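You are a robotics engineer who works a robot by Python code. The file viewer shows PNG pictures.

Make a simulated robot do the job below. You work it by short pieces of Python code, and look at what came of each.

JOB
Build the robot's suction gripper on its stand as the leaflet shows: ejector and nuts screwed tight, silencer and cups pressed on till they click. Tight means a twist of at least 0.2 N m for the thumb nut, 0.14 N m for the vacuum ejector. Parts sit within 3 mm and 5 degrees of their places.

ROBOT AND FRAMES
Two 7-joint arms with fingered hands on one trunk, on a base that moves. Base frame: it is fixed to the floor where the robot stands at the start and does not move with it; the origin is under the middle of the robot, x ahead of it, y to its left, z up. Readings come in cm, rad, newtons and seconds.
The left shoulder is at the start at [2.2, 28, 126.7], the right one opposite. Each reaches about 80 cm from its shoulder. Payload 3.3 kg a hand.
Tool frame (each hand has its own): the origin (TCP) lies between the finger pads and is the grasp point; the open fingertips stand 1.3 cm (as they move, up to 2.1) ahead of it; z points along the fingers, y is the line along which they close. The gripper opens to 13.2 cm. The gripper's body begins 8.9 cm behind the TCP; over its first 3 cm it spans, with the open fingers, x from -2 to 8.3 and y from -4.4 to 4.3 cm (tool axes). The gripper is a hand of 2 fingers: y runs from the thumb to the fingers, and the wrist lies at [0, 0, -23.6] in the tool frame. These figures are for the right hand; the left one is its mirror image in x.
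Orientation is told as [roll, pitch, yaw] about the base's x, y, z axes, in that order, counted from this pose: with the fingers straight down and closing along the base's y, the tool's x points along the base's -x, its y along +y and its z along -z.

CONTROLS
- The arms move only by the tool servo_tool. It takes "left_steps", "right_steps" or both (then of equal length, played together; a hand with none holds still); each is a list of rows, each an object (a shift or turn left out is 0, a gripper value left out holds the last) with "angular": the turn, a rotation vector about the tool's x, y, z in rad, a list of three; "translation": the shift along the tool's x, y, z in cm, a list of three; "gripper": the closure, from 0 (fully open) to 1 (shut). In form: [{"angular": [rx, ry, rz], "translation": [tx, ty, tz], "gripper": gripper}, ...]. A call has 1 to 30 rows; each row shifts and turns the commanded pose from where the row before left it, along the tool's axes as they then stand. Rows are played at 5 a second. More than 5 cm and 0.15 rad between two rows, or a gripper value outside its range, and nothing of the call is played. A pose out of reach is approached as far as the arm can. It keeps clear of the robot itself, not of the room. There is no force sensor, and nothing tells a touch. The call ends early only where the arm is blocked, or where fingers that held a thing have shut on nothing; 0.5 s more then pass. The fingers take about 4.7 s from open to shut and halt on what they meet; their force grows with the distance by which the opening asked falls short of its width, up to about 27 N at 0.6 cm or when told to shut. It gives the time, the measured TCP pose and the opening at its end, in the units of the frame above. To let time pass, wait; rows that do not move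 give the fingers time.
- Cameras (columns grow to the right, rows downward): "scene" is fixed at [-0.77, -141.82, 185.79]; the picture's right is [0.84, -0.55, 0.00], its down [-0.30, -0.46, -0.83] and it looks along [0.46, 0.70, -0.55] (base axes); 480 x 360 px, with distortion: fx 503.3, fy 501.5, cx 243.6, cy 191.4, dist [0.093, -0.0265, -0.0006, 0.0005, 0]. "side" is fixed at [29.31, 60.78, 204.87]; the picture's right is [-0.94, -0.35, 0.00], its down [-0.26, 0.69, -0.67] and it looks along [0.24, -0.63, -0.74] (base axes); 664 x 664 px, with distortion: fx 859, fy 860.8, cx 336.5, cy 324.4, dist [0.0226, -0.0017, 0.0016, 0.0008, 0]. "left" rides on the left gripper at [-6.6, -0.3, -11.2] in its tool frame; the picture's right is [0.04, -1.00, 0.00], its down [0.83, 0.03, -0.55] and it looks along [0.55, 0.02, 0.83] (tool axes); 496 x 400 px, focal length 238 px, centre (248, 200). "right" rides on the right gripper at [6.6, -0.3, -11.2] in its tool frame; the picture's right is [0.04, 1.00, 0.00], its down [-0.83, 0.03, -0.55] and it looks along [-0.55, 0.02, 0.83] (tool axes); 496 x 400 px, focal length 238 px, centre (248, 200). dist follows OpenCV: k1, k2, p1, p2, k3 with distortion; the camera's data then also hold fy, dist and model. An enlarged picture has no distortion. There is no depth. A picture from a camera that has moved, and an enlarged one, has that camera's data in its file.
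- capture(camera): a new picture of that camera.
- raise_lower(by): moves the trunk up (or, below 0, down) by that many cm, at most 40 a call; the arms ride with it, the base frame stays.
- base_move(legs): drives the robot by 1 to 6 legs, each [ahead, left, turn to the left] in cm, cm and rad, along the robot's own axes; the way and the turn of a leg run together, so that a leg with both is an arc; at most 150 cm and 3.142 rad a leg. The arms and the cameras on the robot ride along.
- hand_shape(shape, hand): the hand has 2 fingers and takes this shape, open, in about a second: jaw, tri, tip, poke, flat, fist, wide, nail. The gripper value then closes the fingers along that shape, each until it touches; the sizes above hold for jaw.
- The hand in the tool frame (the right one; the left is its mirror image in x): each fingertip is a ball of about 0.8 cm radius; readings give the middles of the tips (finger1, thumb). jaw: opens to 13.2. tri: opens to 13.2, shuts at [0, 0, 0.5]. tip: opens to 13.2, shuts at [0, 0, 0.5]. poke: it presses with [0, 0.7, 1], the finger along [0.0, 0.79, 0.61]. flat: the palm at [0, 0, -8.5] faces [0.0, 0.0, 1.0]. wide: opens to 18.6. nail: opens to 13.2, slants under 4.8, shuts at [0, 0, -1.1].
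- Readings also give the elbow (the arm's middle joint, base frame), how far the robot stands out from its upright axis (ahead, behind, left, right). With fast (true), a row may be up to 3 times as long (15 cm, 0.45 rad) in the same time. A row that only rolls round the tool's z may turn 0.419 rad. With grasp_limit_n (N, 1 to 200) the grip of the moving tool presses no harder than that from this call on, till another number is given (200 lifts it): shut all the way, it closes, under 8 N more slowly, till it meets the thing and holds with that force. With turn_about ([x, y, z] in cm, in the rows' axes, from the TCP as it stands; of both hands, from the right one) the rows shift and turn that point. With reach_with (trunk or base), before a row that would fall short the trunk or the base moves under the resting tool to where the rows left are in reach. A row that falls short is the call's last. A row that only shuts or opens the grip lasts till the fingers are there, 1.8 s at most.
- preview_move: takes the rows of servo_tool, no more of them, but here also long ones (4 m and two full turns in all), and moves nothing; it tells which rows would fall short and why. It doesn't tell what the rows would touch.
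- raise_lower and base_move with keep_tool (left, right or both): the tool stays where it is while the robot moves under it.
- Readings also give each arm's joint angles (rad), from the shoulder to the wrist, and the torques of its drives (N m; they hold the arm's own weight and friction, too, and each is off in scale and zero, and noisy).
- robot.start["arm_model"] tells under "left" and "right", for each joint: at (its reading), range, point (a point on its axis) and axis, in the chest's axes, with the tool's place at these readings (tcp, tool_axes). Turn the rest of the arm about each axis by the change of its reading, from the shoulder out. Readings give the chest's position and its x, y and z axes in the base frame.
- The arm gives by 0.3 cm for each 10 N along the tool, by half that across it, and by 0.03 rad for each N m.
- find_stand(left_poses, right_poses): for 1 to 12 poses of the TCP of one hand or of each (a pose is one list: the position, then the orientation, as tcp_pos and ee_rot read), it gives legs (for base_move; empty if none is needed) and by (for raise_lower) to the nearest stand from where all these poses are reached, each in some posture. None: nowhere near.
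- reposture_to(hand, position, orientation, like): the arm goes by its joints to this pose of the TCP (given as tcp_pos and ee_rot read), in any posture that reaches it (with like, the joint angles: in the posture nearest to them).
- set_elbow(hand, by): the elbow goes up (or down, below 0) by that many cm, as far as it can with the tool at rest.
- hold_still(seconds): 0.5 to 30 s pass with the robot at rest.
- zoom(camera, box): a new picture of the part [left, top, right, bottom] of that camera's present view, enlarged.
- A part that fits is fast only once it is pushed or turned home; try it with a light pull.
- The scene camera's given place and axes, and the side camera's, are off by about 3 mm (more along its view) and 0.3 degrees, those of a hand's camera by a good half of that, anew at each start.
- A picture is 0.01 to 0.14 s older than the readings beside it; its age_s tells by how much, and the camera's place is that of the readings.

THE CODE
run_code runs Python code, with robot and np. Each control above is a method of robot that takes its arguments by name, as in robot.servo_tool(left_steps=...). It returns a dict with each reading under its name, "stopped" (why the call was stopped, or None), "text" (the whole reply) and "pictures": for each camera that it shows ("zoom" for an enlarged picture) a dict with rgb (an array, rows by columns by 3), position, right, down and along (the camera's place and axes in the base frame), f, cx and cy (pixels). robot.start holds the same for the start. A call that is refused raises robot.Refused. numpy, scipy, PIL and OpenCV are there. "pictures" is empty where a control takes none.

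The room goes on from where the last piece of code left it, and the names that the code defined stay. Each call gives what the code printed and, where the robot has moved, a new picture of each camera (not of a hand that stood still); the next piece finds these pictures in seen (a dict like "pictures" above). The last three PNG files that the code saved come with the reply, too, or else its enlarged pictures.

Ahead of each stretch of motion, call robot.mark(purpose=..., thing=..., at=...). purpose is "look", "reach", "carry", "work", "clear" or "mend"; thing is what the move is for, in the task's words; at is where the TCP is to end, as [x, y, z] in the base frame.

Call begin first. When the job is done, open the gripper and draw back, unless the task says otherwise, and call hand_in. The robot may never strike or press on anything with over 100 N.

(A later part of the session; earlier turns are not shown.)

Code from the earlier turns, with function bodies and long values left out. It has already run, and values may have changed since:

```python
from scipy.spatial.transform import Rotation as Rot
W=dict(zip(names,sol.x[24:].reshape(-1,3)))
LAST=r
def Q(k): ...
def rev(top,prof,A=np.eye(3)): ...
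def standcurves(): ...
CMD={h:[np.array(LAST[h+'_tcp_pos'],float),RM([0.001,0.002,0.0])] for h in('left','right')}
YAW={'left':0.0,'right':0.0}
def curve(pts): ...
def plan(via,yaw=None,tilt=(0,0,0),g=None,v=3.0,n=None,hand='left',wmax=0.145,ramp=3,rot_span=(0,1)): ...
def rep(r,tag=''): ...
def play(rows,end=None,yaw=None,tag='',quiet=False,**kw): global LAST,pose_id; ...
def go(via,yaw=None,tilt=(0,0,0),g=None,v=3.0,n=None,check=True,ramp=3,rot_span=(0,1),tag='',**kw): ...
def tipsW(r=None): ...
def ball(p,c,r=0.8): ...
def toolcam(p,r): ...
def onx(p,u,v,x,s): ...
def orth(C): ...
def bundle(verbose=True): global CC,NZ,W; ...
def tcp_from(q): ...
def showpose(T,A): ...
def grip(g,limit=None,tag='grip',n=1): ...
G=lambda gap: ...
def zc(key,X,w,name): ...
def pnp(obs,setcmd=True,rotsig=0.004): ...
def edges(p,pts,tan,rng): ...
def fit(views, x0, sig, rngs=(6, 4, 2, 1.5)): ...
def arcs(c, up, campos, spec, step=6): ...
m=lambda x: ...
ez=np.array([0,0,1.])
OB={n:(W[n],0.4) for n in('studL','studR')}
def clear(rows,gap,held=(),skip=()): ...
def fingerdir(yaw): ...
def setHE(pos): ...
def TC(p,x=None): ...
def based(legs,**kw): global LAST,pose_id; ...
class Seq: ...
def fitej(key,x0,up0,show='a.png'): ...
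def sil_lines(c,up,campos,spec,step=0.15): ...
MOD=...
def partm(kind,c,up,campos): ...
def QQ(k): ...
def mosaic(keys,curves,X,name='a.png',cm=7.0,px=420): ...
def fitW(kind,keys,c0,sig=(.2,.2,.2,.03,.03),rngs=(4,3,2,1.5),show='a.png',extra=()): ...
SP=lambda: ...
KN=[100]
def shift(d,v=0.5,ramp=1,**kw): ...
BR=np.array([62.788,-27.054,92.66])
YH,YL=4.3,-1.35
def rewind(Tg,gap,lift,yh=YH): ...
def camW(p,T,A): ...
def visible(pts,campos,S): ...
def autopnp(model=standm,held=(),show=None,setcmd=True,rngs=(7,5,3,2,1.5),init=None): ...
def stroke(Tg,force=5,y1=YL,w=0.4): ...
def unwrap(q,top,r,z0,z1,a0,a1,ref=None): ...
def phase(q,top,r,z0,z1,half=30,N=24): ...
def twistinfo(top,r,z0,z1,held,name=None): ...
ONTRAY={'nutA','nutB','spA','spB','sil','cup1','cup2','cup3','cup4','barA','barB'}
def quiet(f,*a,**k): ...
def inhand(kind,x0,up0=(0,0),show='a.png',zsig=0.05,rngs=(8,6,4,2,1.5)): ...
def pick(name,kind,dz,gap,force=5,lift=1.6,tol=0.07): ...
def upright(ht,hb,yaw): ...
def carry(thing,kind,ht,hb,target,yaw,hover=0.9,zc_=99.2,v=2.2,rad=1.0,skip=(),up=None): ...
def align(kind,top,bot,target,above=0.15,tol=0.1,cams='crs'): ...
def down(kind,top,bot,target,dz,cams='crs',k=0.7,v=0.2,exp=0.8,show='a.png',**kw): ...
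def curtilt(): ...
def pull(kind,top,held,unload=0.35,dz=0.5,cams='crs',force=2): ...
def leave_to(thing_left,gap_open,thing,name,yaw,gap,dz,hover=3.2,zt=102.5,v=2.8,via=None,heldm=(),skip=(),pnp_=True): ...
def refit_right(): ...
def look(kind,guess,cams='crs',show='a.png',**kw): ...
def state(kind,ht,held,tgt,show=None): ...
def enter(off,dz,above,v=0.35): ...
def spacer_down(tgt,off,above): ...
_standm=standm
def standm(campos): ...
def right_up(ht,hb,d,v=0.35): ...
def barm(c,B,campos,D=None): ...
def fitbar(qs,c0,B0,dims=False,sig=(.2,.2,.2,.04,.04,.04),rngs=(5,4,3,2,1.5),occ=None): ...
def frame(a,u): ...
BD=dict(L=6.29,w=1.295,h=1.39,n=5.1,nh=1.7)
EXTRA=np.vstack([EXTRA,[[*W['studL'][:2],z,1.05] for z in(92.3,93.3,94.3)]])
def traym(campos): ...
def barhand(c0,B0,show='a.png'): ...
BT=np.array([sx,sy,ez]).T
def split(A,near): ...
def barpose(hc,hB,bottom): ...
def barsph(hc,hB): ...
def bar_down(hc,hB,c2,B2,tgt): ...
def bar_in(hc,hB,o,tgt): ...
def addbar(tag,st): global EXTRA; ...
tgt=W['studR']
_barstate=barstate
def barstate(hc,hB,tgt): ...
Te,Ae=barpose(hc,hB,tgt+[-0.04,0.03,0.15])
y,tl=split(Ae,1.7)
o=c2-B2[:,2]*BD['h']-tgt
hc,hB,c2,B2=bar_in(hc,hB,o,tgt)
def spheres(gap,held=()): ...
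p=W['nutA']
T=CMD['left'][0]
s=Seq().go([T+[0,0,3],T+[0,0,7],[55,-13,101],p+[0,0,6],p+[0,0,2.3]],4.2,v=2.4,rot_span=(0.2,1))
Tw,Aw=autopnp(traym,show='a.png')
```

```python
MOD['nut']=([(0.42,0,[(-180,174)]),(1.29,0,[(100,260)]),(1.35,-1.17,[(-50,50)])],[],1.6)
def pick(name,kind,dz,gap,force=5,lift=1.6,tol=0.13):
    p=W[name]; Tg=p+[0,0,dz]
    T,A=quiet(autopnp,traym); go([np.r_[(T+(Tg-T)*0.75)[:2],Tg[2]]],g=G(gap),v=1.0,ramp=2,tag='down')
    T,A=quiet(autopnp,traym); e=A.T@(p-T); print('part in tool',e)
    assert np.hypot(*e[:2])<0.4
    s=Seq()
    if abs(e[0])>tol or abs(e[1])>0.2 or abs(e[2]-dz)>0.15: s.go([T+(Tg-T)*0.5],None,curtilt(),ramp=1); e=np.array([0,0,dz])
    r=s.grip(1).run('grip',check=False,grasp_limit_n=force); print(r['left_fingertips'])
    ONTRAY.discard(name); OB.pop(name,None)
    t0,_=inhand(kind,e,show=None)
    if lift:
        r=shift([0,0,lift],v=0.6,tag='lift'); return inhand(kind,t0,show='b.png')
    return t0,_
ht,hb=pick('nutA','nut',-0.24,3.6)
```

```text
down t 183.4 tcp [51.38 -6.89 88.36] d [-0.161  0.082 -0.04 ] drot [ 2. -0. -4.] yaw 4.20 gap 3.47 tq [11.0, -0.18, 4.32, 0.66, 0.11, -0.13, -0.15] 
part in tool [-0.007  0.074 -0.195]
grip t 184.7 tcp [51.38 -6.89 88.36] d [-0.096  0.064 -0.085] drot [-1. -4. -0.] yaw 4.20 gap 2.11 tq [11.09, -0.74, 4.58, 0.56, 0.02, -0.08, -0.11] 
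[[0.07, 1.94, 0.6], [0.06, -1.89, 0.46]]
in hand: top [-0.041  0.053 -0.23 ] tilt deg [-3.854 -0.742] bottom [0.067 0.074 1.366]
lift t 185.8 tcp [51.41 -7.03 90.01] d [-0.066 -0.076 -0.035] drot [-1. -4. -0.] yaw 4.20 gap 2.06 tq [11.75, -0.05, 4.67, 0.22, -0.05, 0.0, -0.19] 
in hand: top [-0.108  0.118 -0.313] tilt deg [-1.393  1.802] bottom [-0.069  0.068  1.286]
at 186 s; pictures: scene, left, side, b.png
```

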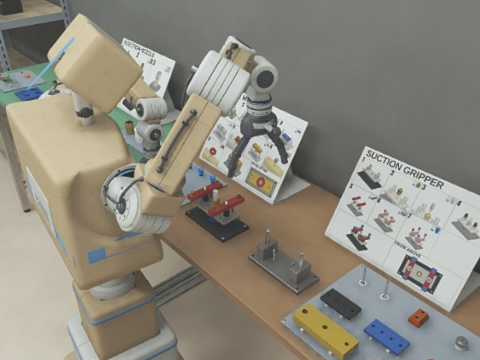

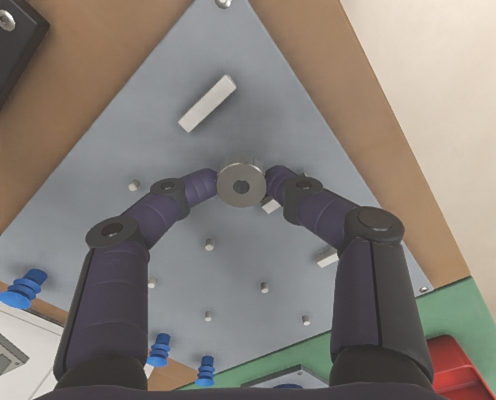

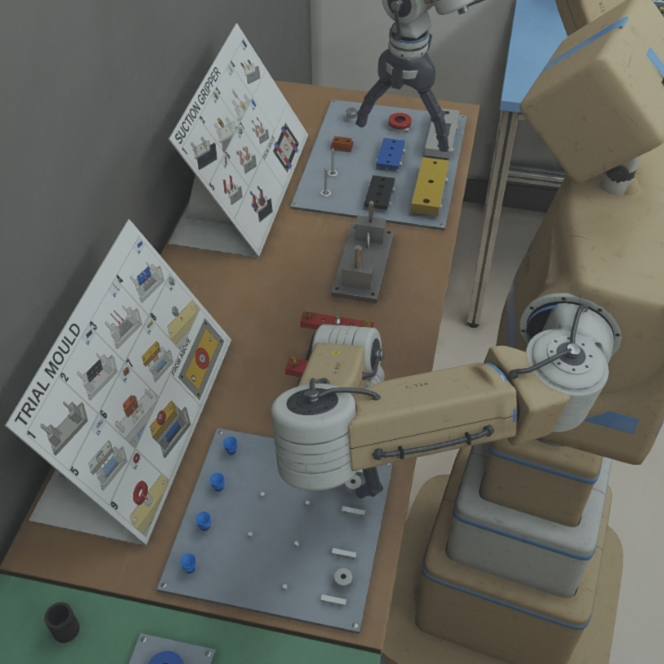

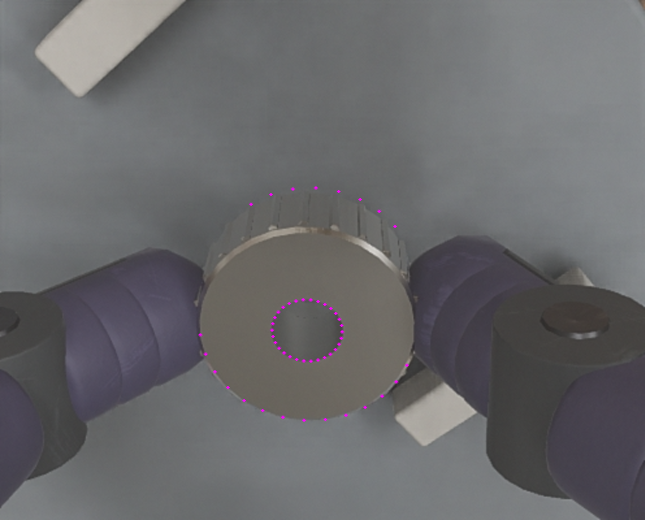

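```python
def standm(campos):
    a,t=_standm(campos); L_=[(a,t)]
    st=np.array([BR[0],BR[1],98.41])
    L_+=[arcs(W[n],ez,campos,[(0.39,-0.05,[(-180,170)])],30) for n in('bsRn','bsRf','bsLn','bsLf')]
    a,t=np.vstack([x[0] for x in L_]),np.vstack([x[1] for x in L_])
    ok=visible(a,campos,EXTRA*[1,1,1,0.9])&~((a[:,2]>94.7)&(a[:,2]<96.3))
    for n in('studL','studR'): ok&=~((np.linalg.norm(a[:,:2]-W[n][:2],axis=1)<0.6)&(a[:,2]<95))
    L_=[(a[ok],t[ok]),arcs(st,ez,campos,[(0.65,0,[(-180,170)])],15),sil_lines(st,ez,campos,[(0.8,-3.0,-0.3)],0.25)]
    for c_,B in BARS.values(): barm.vis={}; L_.append(barm(c_,B,campos))
    return np.vstack([x[0] for x in L_]),np.vstack([x[1] for x in L_])
autopnp.__defaults__=(standm,)+autopnp.__defaults__[1:]
BARS={}
def measure_bars(cams='crs',which='LR',show='c.png'):
    KN[0]+=1; keys=[]; old=dict(BARS); BARS.clear(); quiet(refit_right); BARS.update(old)
    T,A=CMD['left']; S=spheres(max(0,LAST['left_finger_gap']),[[0,0,0.5,1.5]]); S[:,:3]=T+S[:,:3]@A.T
    for tag in which:
        c0=np.r_[W['stud'+tag][:2],96.17]; keys=[]
        for k in cams:
            KN[0]+=1; kk=k+str(KN[0]); zc(kk,c0,{'c':80,'r':100,'s':125}[k],None); keys.append(kk)
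        c2,B2=quiet(fitbar,[QQ(k) for k in keys],c0,BT,occ=np.vstack([S,EXTRA[:5]]),rngs=(4,3,2,1.5)); BARS[tag]=(c2,B2)
        print('bar',tag,'top centre - stud',c2-c0,'rot deg',np.degrees(Rot.from_matrix(B2@BT.T).as_rotvec())); barm.vis={}
        if show: mosaic(keys,lambda q:[barm(c2,B2,q['position'])[0][::2],SP()],c2-ez,show,15,440)
NH=[[0,0,0.4,1.55]]
ht,hb=np.array([-0.04,0.1,-0.21]),np.array([-0.03,0.08,1.39])
tgt=W['studR']; T=CMD['left'][0]
r=carry("thumb nut",'nut',ht,hb,tgt,4.2,zc_=100.2,rad=0.9,up=[T+[0,0,2.5],T+[1,-1,10]])
measure_bars('cr','R',None); measure_bars('crs','L')
ht,hb,top,bot=state('nut',ht,NH,tgt,'b.png')
top,bot=look('nut',top,'cr'); print(bot-tgt)
```

```text
19 rows; clearance [('studR', (0.49, 18)), ('silOn', (1.56, 15)), ('barR0', (1.83, 18)), ('barR-2', (1.85, 18))]
carry t 190.8 tcp [ 63.5  -32.05  99.65] d [ 0.004  0.258 -0.133] drot [-0. -1.  7.] yaw 4.20 gap 2.06 tq [13.76, 1.93, 4.77, -2.61, 0.1, -0.09, -0.11] 
bar R top centre - stud [ 0.026 -0.018  0.039] rot deg [-0.066  0.113 -0.011]
bar L top centre - stud [-0.057 -0.059  0.027] rot deg [ 0.073  0.048 -0.239]
   by hand: bottom-target [0.098 0.169 0.917] top-target [0.029 0.094] in-hand top [-0.05   0.13  -0.217] hand-cmd [0.008 0.117 0.006]
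right cam shift [-0.041 -0.017 -0.018]
fit [ 63.641 -32.271  99.968  -0.014  -0.007] sd [0.004 0.011 0.011 0.008 0.006] n 208 med px 0.28
nut top [ 63.641 -32.271  99.968] bottom [ 63.664 -32.26   98.369] tilt deg [-0.801 -0.405]
[0.102 0.13  0.874]
at 191 s; pictures: scene, left, side, c.png, b.png, a.png
```

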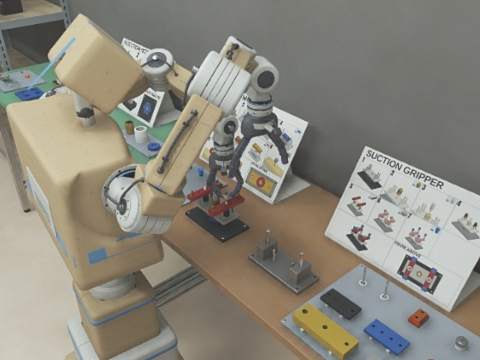

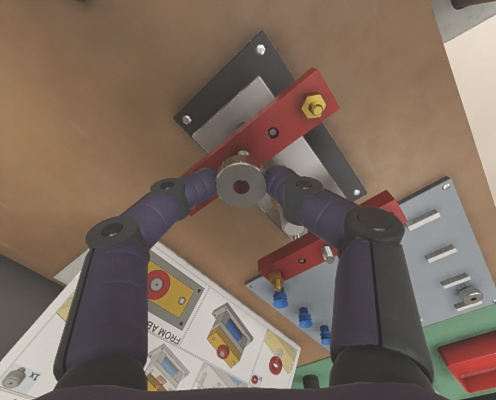

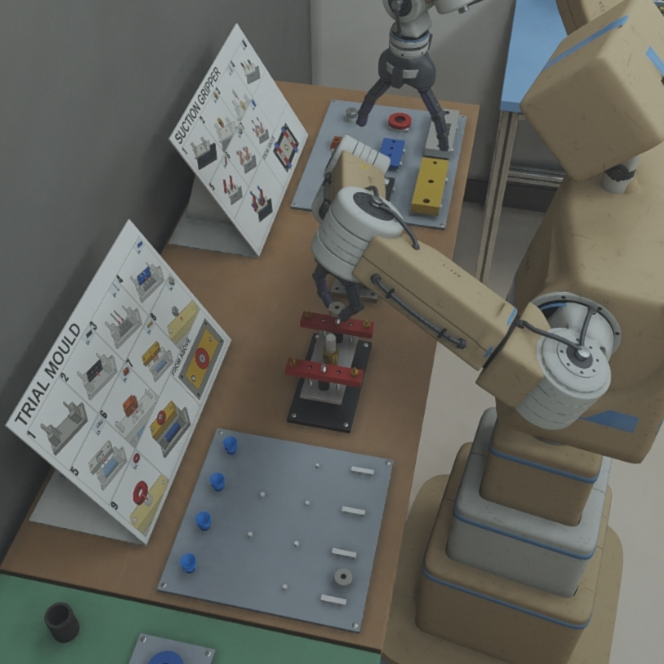

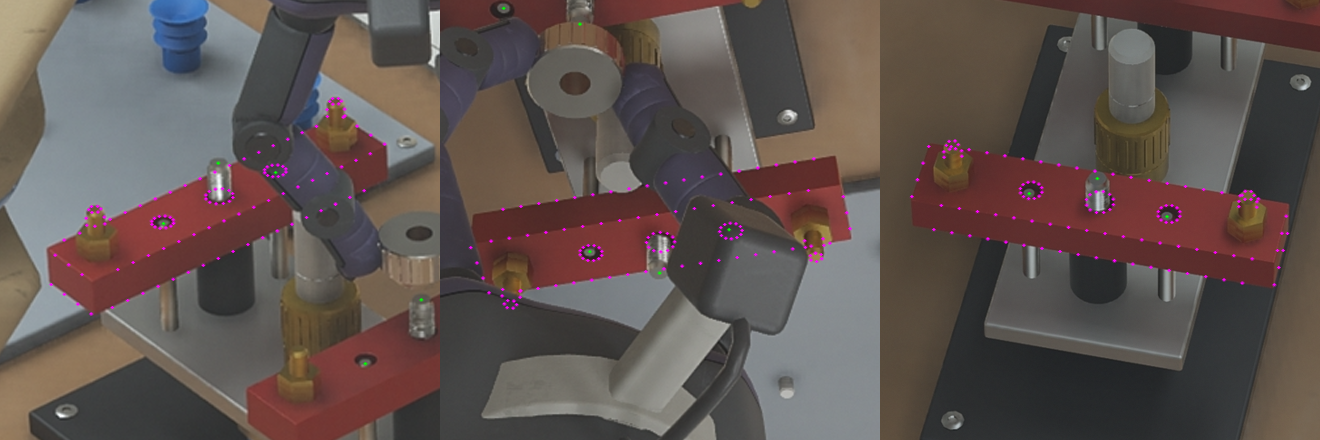

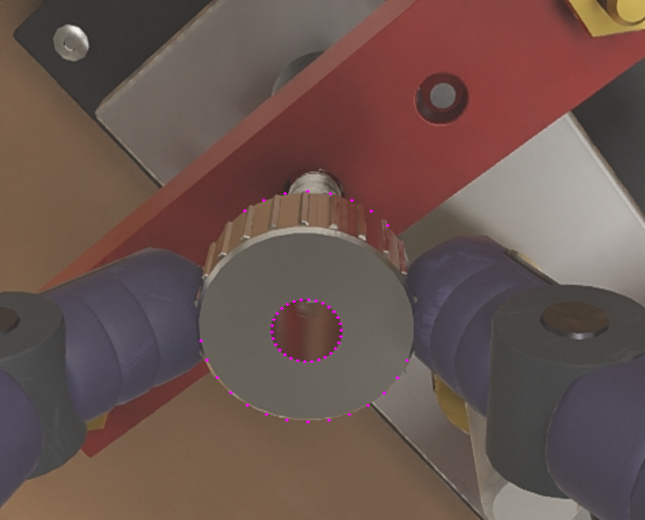

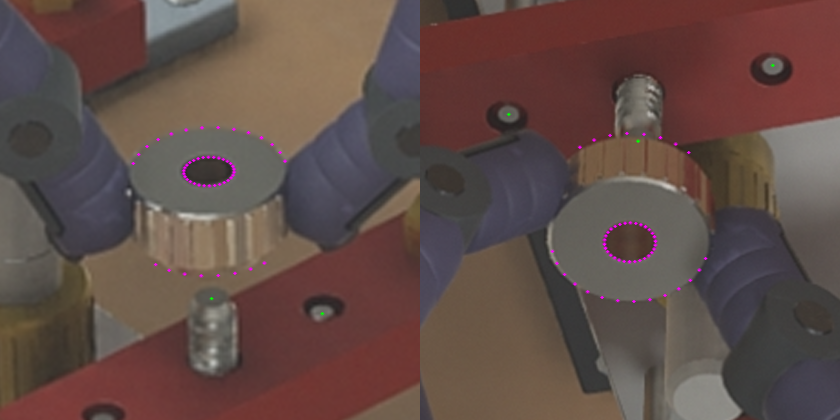

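```python
MOD['nut']=([(0.42,0,[(-180,174)]),(1.27,-0.01,[(100,260)]),(1.25,0,[(-70,70)]),(1.31,-1.13,[(-60,60)])],[],1.6)
top,bot=fitW('nut',look.keys+[inhand.key],top,show=None); print(bot-tgt)
top,bot=look('nut',top,'crs'); print(bot-tgt)
def align(kind,top,bot,target,above=0.15,tol=0.11,cams='crs'):
    for i in range(3):
        d=target+[0,0,above]-bot; d[:2]*=0.7 if i==0 else 0.5
        shift(d,v=0.35,tag='align'); top,bot=quiet(look,kind,top+d,cams); print('   bottom-target',bot-target,'tilt',np.degrees((top-bot)[:2]/MOD[kind][2]))
        if np.linalg.norm((bot-target)[:2])<tol: return top,bot
    raise RuntimeError('not aligned')
top,bot=align('nut',top,bot,tgt)
top,bot=down('nut',top,bot,tgt,tgt[2]-0.55-bot[2],k=0.5); state('nut',ht,NH,tgt,'b.png');
```

```text
fit [ 63.608 -32.299  99.998  -0.047  -0.041] sd [0.003 0.004 0.006 0.005 0.003] n 390 med px 0.40
nut top [ 63.608 -32.299  99.998] bottom [ 63.684 -32.234  98.401] tilt deg [-2.716 -2.344]
[0.122 0.156 0.907]
right cam shift [-0.041 -0.015 -0.019]
fit [ 63.632 -32.285  99.988  -0.039  -0.002] sd [0.002 0.003 0.003 0.005 0.004] n 380 med px 0.32
nut top [ 63.632 -32.285  99.988] bottom [ 63.694 -32.282  98.389] tilt deg [-2.225 -0.101]
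[0.132 0.108 0.895]
align t 191.7 tcp [ 63.53 -32.11  98.94] d [ 0.126  0.274 -0.098] drot [ 1. -0.  5.] yaw 4.20 gap 2.06 tq [13.86, 1.19, 4.66, -2.93, 0.11, -0.13, -0.08] 
   bottom-target [0.132 0.044 0.16 ] tilt [-2.064 -0.454]
align t 192.2 tcp [ 63.4  -32.28  98.87] d [ 0.063  0.126 -0.158] drot [-0. -1.  7.] yaw 4.20 gap 2.06 tq [14.5, 1.35, 4.72, -2.74, 0.01, -0.08, -0.11] 
   bottom-target [ 0.061 -0.018  0.106] tilt [-2.048 -0.477]
down t 193.4 tcp [ 63.4  -32.35  98.32] d [ 0.093  0.047 -0.052] drot [ 2. -1.  4.] yaw 4.20 gap 2.06 tq [13.9, 1.85, 5.11, -2.47, 0.11, -0.07, -0.1] 
   bottom-target [ 0.042 -0.063 -0.446] tilt [-2.975 -2.098] tips [[0.07, 1.94, 0.6], [0.02, -1.8, 0.54]]
   by hand: bottom-target [-0.044 -0.146 -0.189] top-target [-0.147 -0.238] in-hand top [-0.202  0.116 -0.448] hand-cmd [ 0.11  -0.003  0.077]
at 193 s; pictures: scene, left, side, a.png, b.png
```

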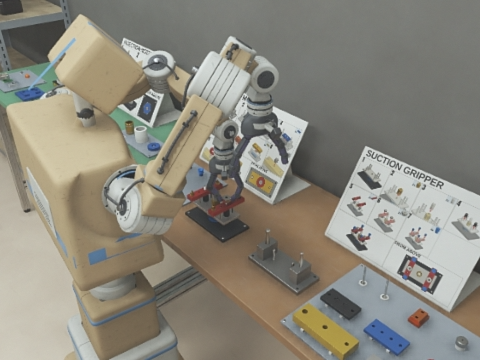

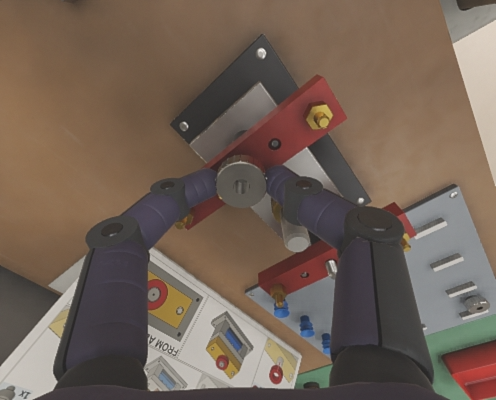

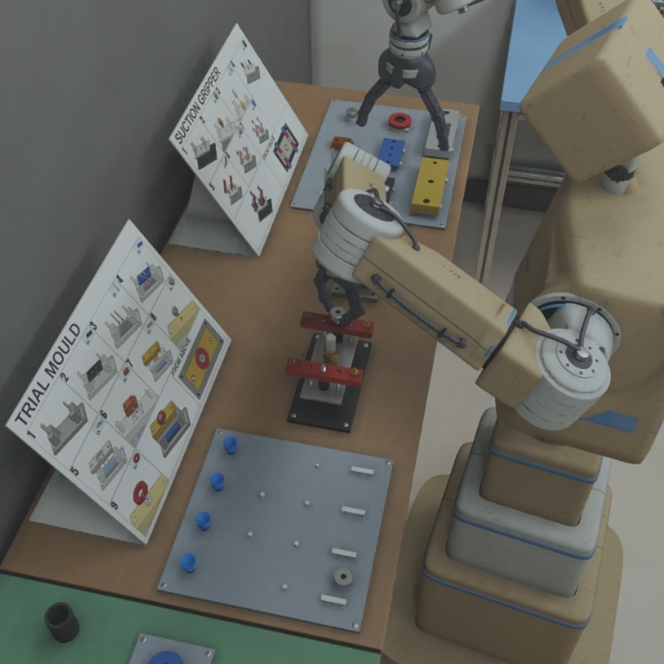

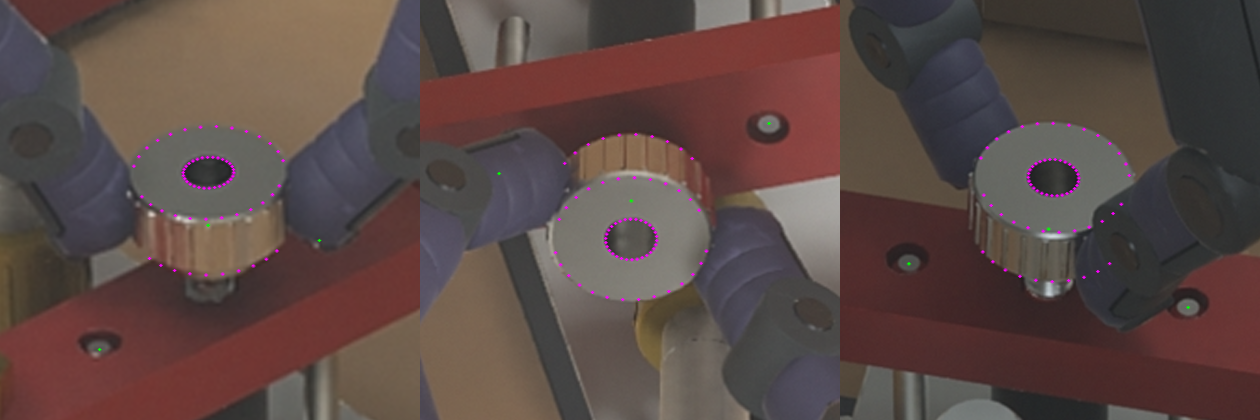

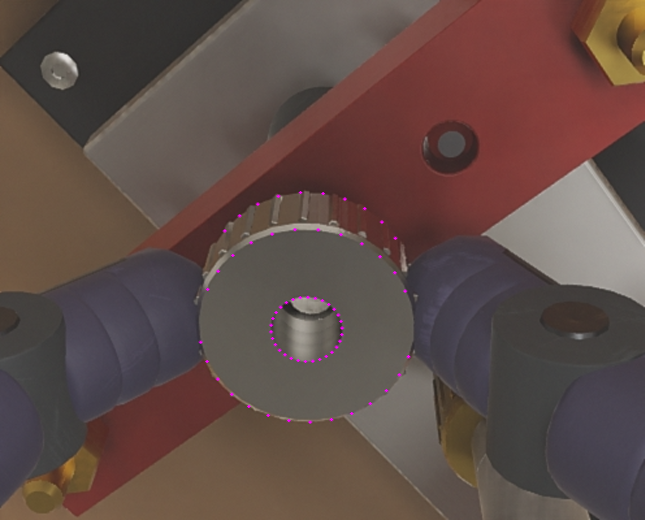

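```python
MOD['nut']=([(0.425,0,[(-180,174)]),(1.31,-0.02,[(100,260)]),(1.27,0,[(-70,70)]),(1.35,-1.13,[(-60,60)])],[],1.6)
def handinfo(top,held): T,A=quiet(autopnp,held=held,setcmd=False); print('   top in tool',A.T@(top-T),'hand-cmd',T-CMD['left'][0]); return T,A
handinfo(top,NH)
top,bot=down('nut',top,(top+bot)/2,tgt,-0.55,k=0.5,v=0.19,exp=0.7); handinfo(top,NH);
```

```text
top in tool [-0.047  0.148 -0.193] hand-cmd [ 0.11  -0.004  0.077]
down t 194.3 tcp [ 63.35 -32.32  97.96] d [0.043 0.031 0.138] drot [-1. -1.  5.] yaw 4.20 gap 2.01 tq [12.25, 0.94, 4.1, -2.39, 0.14, 0.02, -0.14] 
   bottom-target [ 0.008 -0.009 -0.802] tilt [-0.148 -0.02 ] tips [[-0.04, 2.0, 0.63], [0.02, -1.8, 0.54]]
   top in tool [-0.008  0.179 -0.265] hand-cmd [0.11  0.043 0.203]
at 194 s; pictures: scene, left, side, a.png
```

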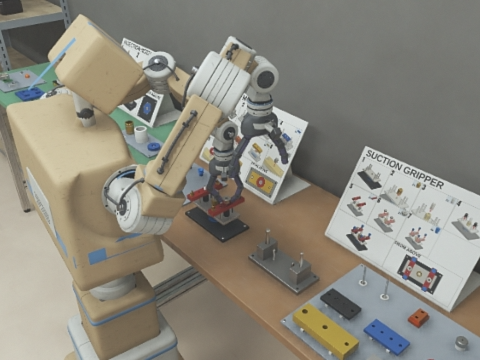

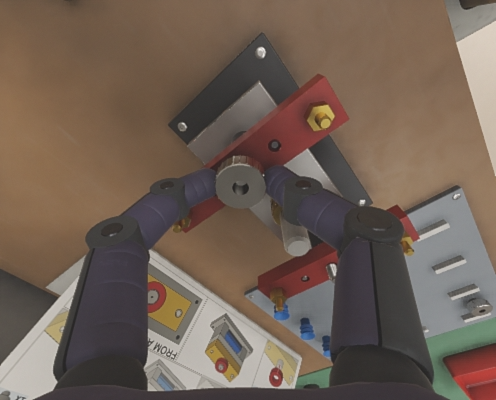

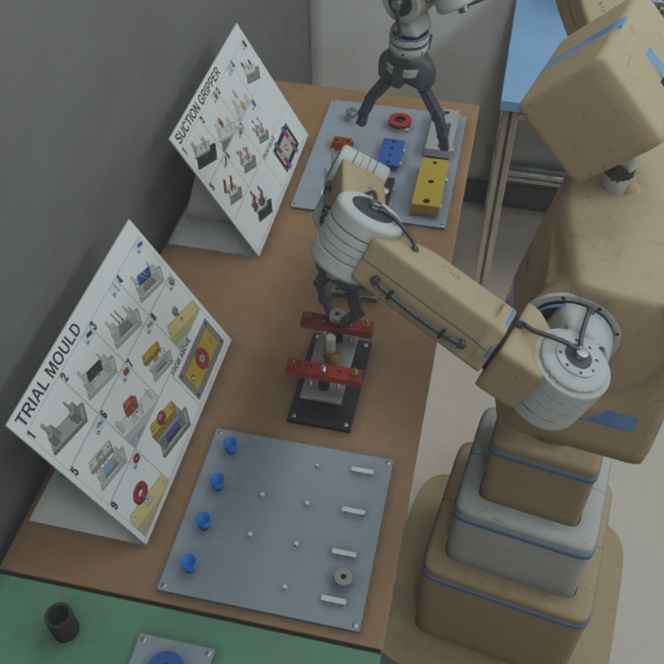

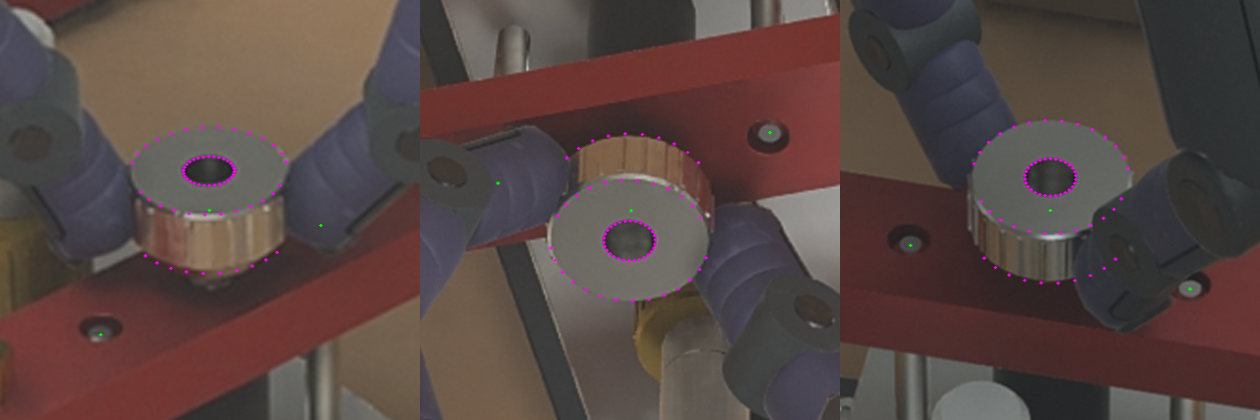

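```python
robot.mark(purpose="work",thing="thumb nut",at=[float(tgt[0]),float(tgt[1]),97.7])
def first_stroke(top,tgt):
    T,A=quiet(autopnp,held=NH,setcmd=False); d=np.r_[(tgt-T)[:2]*0.65,0.03]
    s=Seq(); s.go([s.T+d],YAW['left']-0.14,ramp=1).roll(YL,0.35); assert clear(s.rows,2.3,skip=['studL','studR'])>0.05
    r=s.run('stroke'); print(r['left_joint angles']); t2,b2=quiet(look,'nut',top-[0,0,0.1]); print('   sank',top[2]-t2[2],'bottom-target',b2-tgt); handinfo(t2,NH); return t2,b2
top,bot=first_stroke(top,tgt)
```

```text
18 rows; clearance [('barR-2', (0.37, 0)), ('barR2', (0.39, 0)), ('barR-3', (0.39, 7)), ('silOn', (0.39, 13))]
stroke t 198.3 tcp [ 63.54 -32.32  97.78] d [ 0.139  0.084 -0.072] drot [-5.  3.  4.] yaw -1.35 gap 2.02 tq [13.43, 3.34, 2.1, -3.18, -0.59, -0.07, -0.18] 
[2.066, -0.258, -2.292, 1.422, -0.768, 0.576, -2.745]
   sank 0.1082329934090751 bottom-target [ 0.018 -0.01  -0.91 ]
   top in tool [-0.02   0.045 -0.254] hand-cmd [0.114 0.013 0.078]
at 198 s; pictures: scene, left, side, a.png
```

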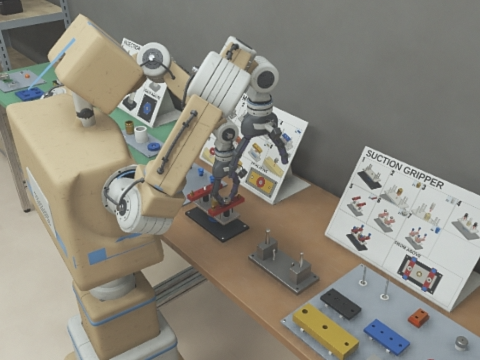

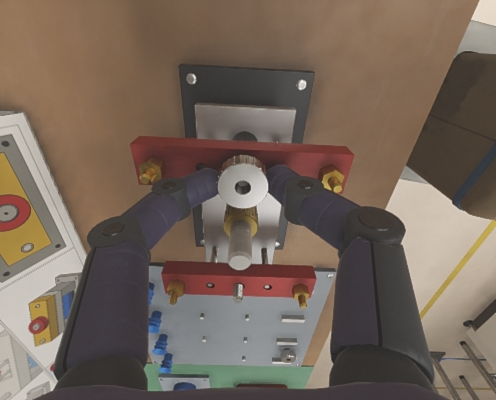

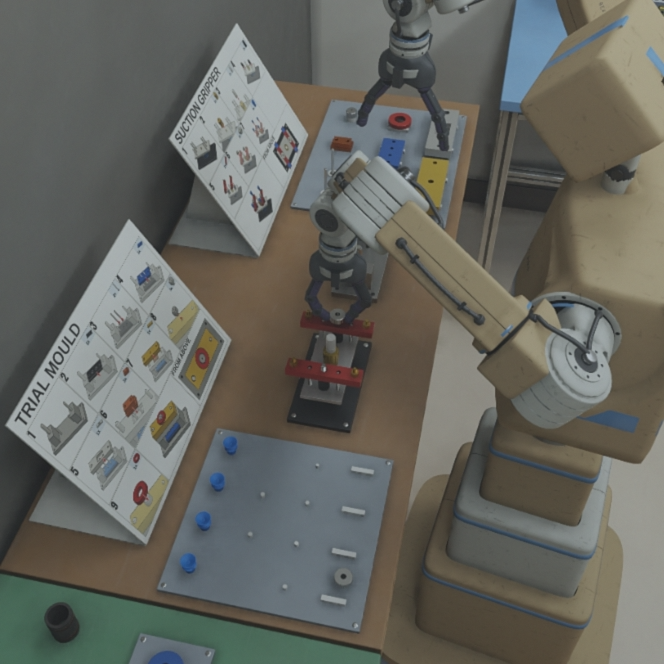

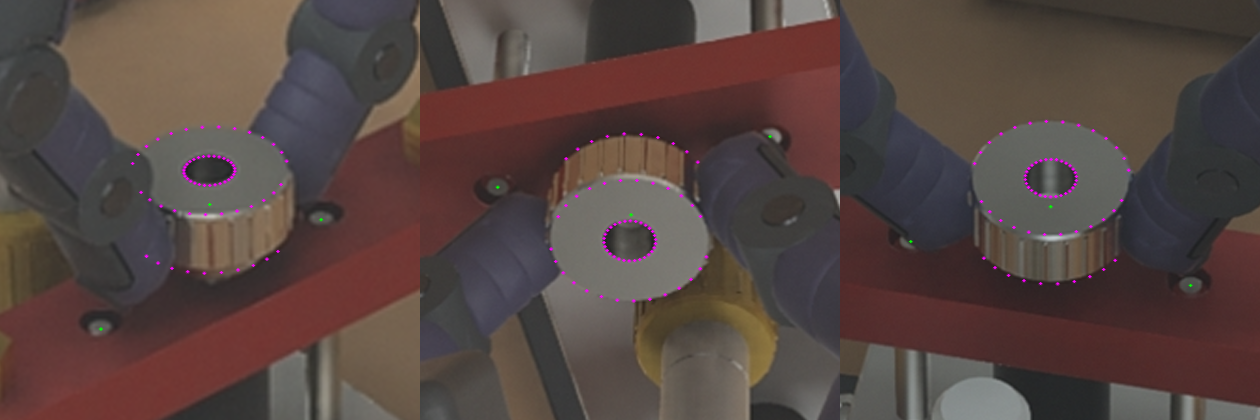

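```python
def nut_cycle(top,tgt,force=5):
    Tg=np.r_[tgt[:2],max(top[2]-0.2,97.72)]
    quiet(autopnp,held=NH)
    s=rewind(Tg,3.35,0.8); assert clear(s.rows[1:],3.3,skip=['studL','studR'])>0.1; s.run('rewind',check=False,quiet=True)
    T,A=quiet(autopnp,held=NH); print('   hand-goal',T-Tg); assert np.linalg.norm(T-Tg)<0.4
    T1=T+(Tg-T)*0.7
    s=Seq().go([T1],ramp=1).grip(1); s.go([T1-[0,0,0.05]],YAW['left']-0.14,ramp=1).roll(YL,0.4); s.run('stroke',check=False,grasp_limit_n=force)
    t2,b2=quiet(look,'nut',top-[0,0,0.07]); print('   sank %.3f'%(top[2]-t2[2]),'bottom-target',b2-tgt); handinfo(t2,NH); return t2,b2
HIDE={'studR'}
for i in range(3):
    z0=top[2]; top,bot=nut_cycle(top,tgt)
    if z0-top[2]<0.075: break
```

```text
18 rows; clearance [('barR2', (0.53, 17)), ('barR-2', (0.55, 17)), ('barR3', (0.57, 0)), ('barR-3', (0.6, 0))]
   hand-goal [-0.01   0.055  0.076]
stroke t 207.4 tcp [ 63.61 -32.42  97.87] d [ 0.051 -0.047 -0.087] drot [-4. -3. 25.] yaw -1.35 gap 2.08 tq [13.98, 2.89, 3.84, -3.15, -0.03, 0.15, -0.15] 
   sank 0.108 bottom-target [ 0.021 -0.011 -1.018]
   top in tool [ 0.013 -0.083 -0.208] hand-cmd [ 0.087 -0.012 -0.089]
18 rows; clearance [('barR2', (0.42, 17)), ('barR-2', (0.44, 17)), ('barR3', (0.51, 0)), ('barR-3', (0.53, 0))]
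   hand-goal [-0.037  0.023 -0.   ]
stroke t 216.5 tcp [ 63.43 -32.24  97.79] d [-0.121  0.143 -0.036] drot [-2.  1.  8.] yaw -1.35 gap 2.27 tq [14.05, 2.51, 3.25, -3.66, -0.03, 0.26, -0.15] 
   sank 0.109 bottom-target [ 0.012 -0.01  -1.127]
   top in tool [-0.     0.032 -0.124] hand-cmd [-0.018 -0.02   0.016]
18 rows; clearance [('barR2', (0.31, 17)), ('barR-2', (0.33, 17)), ('barR3', (0.42, 17)), ('barR-3', (0.44, 17))]
   hand-goal [-0.026  0.027 -0.081]
stroke t 225.6 tcp [ 63.62 -32.28  97.55] d [ 0.066  0.102 -0.142] drot [4. 2. 5.] yaw -1.35 gap 2.14 tq [14.37, 2.29, 3.97, -3.46, 0.34, 0.19, -0.17] 
   sank 0.107 bottom-target [ 0.014 -0.011 -1.235]
   top in tool [-0.009 -0.028 -0.174] hand-cmd [ 0.034  0.003 -0.007]
at 226 s; pictures: scene, side, a.png
```

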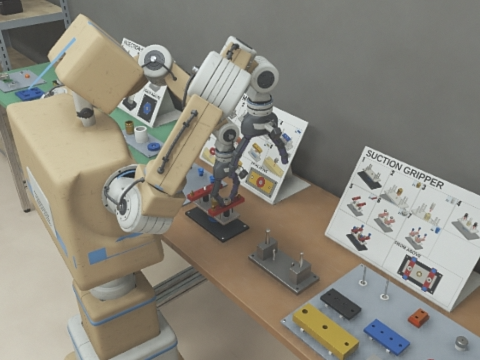

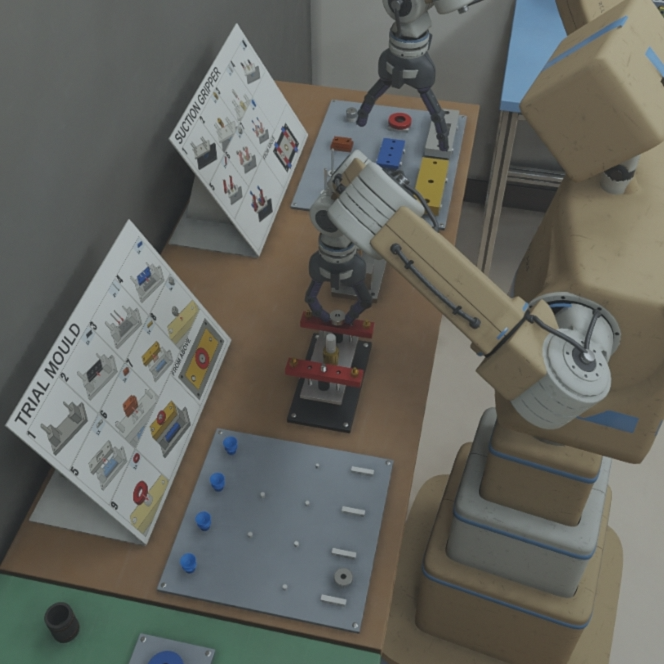

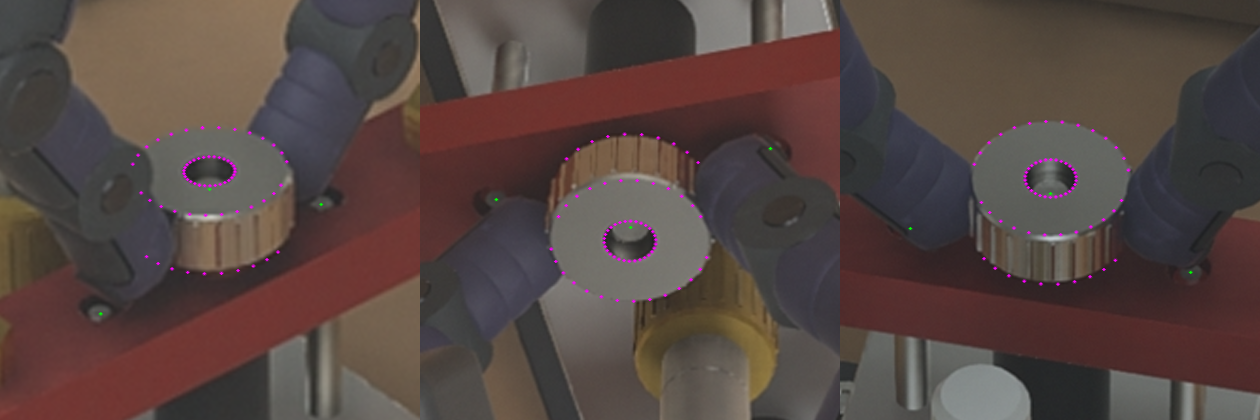

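```python
def nut_regrip(tgt,force=22,yh=YH):
    Tg=np.r_[tgt[:2],97.68]; quiet(autopnp,held=NH)
    s=rewind(Tg,3.35,0.8,yh); assert clear(s.rows[1:],3.3,skip=['studL','studR'])>0.1; s.run('rewind',check=False)
    T,A=quiet(autopnp,held=NH); print('   hand-goal',T-Tg); assert np.linalg.norm(T-Tg)<0.4
    return Seq().go([T+(Tg-T)*0.7],ramp=1).grip(1).run('grip',check=False,grasp_limit_n=force)
def twist(a,top,w=0.3):
    r=Seq().roll(YAW['left']-a,w).run('twist',check=False); twistinfo(top,1.36,-0.95,-0.25,NH,'b.png'); return -(r['left_joint torques'][6]+0.125)
nut_regrip(tgt); twistinfo(top,1.36,-0.95,-0.25,NH)
nt=np.r_[tgt[:2],97.8]
tq=twist(1.6,nt)
while YAW['left']>-0.9 and tq<0.13: tq=twist(0.5,nt)
t2,b2=quiet(look,'nut',nt); print(b2-tgt)
```

```text
18 rows; clearance [('barR2', (0.22, 17)), ('barR-2', (0.24, 17)), ('barR3', (0.32, 0)), ('barR-3', (0.35, 0))]
rewind t 230.9 tcp [ 63.54 -32.25  97.59] d [-0.022  0.14  -0.09 ] drot [ -8.  -1. -17.] yaw 4.30 gap 3.38 tq [14.07, 0.86, 4.68, -2.28, -0.05, 0.0, -0.14] 
   hand-goal [0.024 0.022 0.123]
grip t 232.1 tcp [ 63.45 -32.37  97.53] d [-0.119  0.013 -0.187] drot [-1.  7.  2.] yaw 4.30 gap 2.29 tq [14.86, 2.1, 4.32, -2.65, -0.22, -0.54, -0.1] 
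   knurl phase 2.6 deg (amp 1.79) hand yaw -113.6 lag mrad 1 part in tool [ 0.146  0.069 -0.194] tips [[-0.02, 1.91, 0.34], [-0.04, -1.92, 0.39]]
twist t 233.9 tcp [ 63.42 -32.15  97.53] d [-0.149  0.233 -0.187] drot [ 5. 10. -3.] yaw 2.70 gap 2.29 tq [15.73, 2.97, 4.17, -4.8, 0.67, -0.98, -0.17] 
   knurl phase 6.6 deg (amp 1.96) hand yaw 155.1 lag mrad 8 part in tool [ 0.192  0.069 -0.142] tips [[-0.02, 1.91, 0.34], [-0.03, -1.71, 0.41]]
twist t 234.9 tcp [ 63.4  -32.23  97.5 ] d [-0.169  0.153 -0.217] drot [ 4.  7. -2.] yaw 2.20 gap 2.29 tq [14.79, 1.73, 5.13, -3.74, 0.8, -0.22, -0.14] 
   knurl phase 5.5 deg (amp 1.37) hand yaw 126.1 lag mrad 2 part in tool [ 0.212  0.087 -0.145] tips [[-0.02, 1.91, 0.34], [-0.02, -1.86, 0.42]]
twist t 235.9 tcp [ 63.65 -32.21  97.44] d [ 0.081  0.173 -0.277] drot [-0. 10. -3.] yaw 1.70 gap 2.29 tq [14.52, 1.29, 6.06, -3.14, 1.34, 0.2, -0.15] 
   knurl phase -6.5 deg (amp 3.46) hand yaw 98.1 lag mrad 13 part in tool [ 0.202  0.082 -0.18 ] tips [[-0.02, 1.91, 0.34], [0.02, -1.67, 0.37]]
twist t 236.9 tcp [ 63.68 -32.16  97.53] d [ 0.111  0.223 -0.187] drot [ 2.  3. -4.] yaw 1.20 gap 2.25 tq [13.33, 1.51, 5.66, -3.1, 1.06, 0.69, -0.18] 
   knurl phase -7.0 deg (amp 0.70) hand yaw 68.9 lag mrad 2 part in tool [ 0.238  0.085 -0.173] tips [[-0.02, 1.91, 0.34], [0.01, -1.8, 0.38]]
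twist t 237.8 tcp [ 63.68 -32.29  97.53] d [ 0.111  0.093 -0.187] drot [ 3. -0.  0.] yaw 0.70 gap 2.25 tq [13.82, 1.91, 4.82, -1.63, 0.27, 0.93, -0.23] 
   knurl phase -3.3 deg (amp 1.03) hand yaw 40.8 lag mrad 13 part in tool [ 0.257  0.065 -0.204] tips [[-0.02, 1.91, 0.34], [0.01, -1.8, 0.38]]
twist t 238.7 tcp [ 63.51 -32.38  97.48] d [-0.059  0.003 -0.237] drot [-3.  0. -1.] yaw 0.20 gap 2.25 tq [14.23, 2.52, 3.79, -3.08, -0.17, 0.36, -0.23] 
   knurl phase -1.8 deg (amp 0.45) hand yaw 12.3 lag mrad 15 part in tool [ 0.055  0.046 -0.137] tips [[-0.02, 1.91, 0.34], [-0.05, -1.64, 0.33]]
twist t 239.7 tcp [ 63.48 -32.38  97.48] d [-0.089  0.003 -0.237] drot [1. 8. 3.] yaw -0.30 gap 2.29 tq [14.4, 2.46, 3.06, -3.33, -0.31, -0.03, -0.42] 
   knurl phase -7.2 deg (amp 0.56) hand yaw -16.6 lag mrad 9 part in tool [ 0.01   0.027 -0.102] tips [[-0.02, 1.91, 0.34], [0.13, -1.74, 0.35]]
[ 0.028 -0.025 -1.327]
at 240 s; pictures: scene, left, side, b.png, a.png
```

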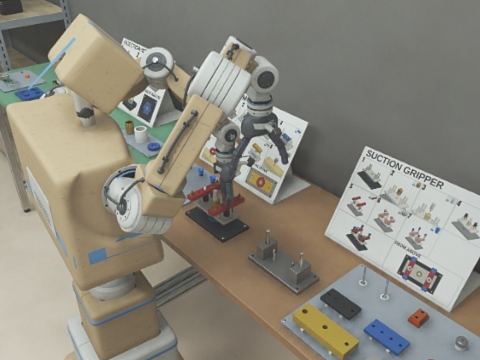

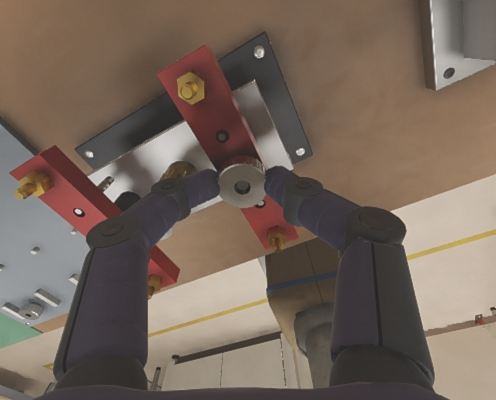

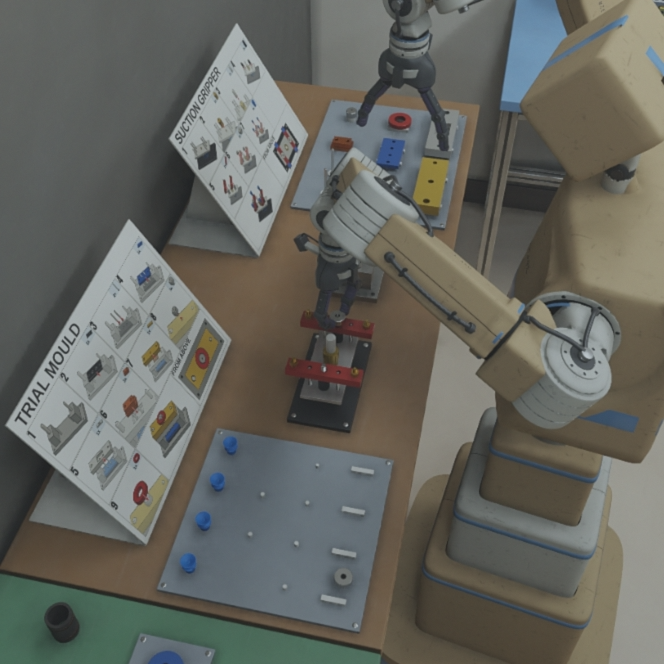

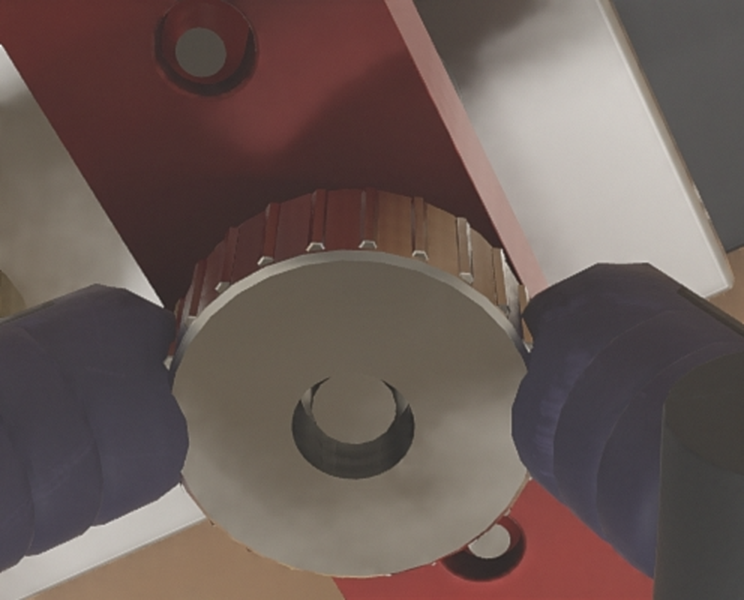

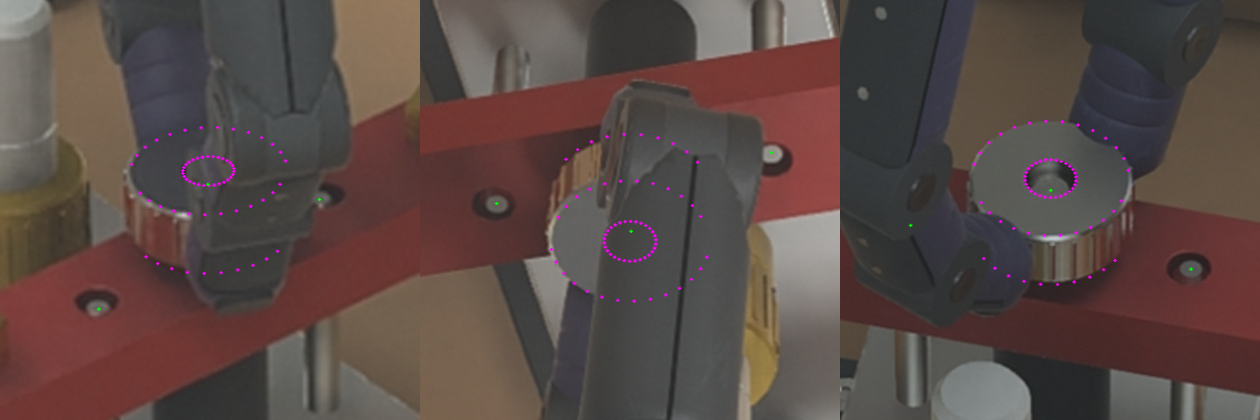

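```python
for i in range(2):
    r=Seq().go([CMD['left'][0]],YAW['left']-0.12,ramp=1).run('twist',check=False); twistinfo(nt,1.36,-0.95,-0.25,NH,'ab'[i]+'.png')
```

```text
twist t 240.2 tcp [ 63.47 -32.38  97.47] d [-0.099  0.003 -0.247] drot [ 0.  5. 10.] yaw -0.42 gap 2.29 tq [14.34, 2.08, 3.48, -3.53, -0.04, -0.08, -0.48] 
   knurl phase 3.9 deg (amp 1.49) hand yaw -23.0 lag mrad 19 part in tool [ 0.014  0.033 -0.107] tips [[-0.02, 1.91, 0.34], [0.13, -1.74, 0.35]]
twist t 240.8 tcp [ 63.64 -32.37  97.47] d [ 0.071  0.013 -0.247] drot [2. 3. 9.] yaw -0.54 gap 2.29 tq [14.23, 2.35, 3.46, -2.06, -0.49, 0.55, -0.34] 
   knurl phase -0.8 deg (amp 1.25) hand yaw -30.1 lag mrad 14 part in tool [ 0.106  0.023 -0.079] tips [[-0.02, 1.91, 0.34], [0.13, -1.74, 0.35]]
at 241 s; pictures: scene, left, side, a.png, b.png
```

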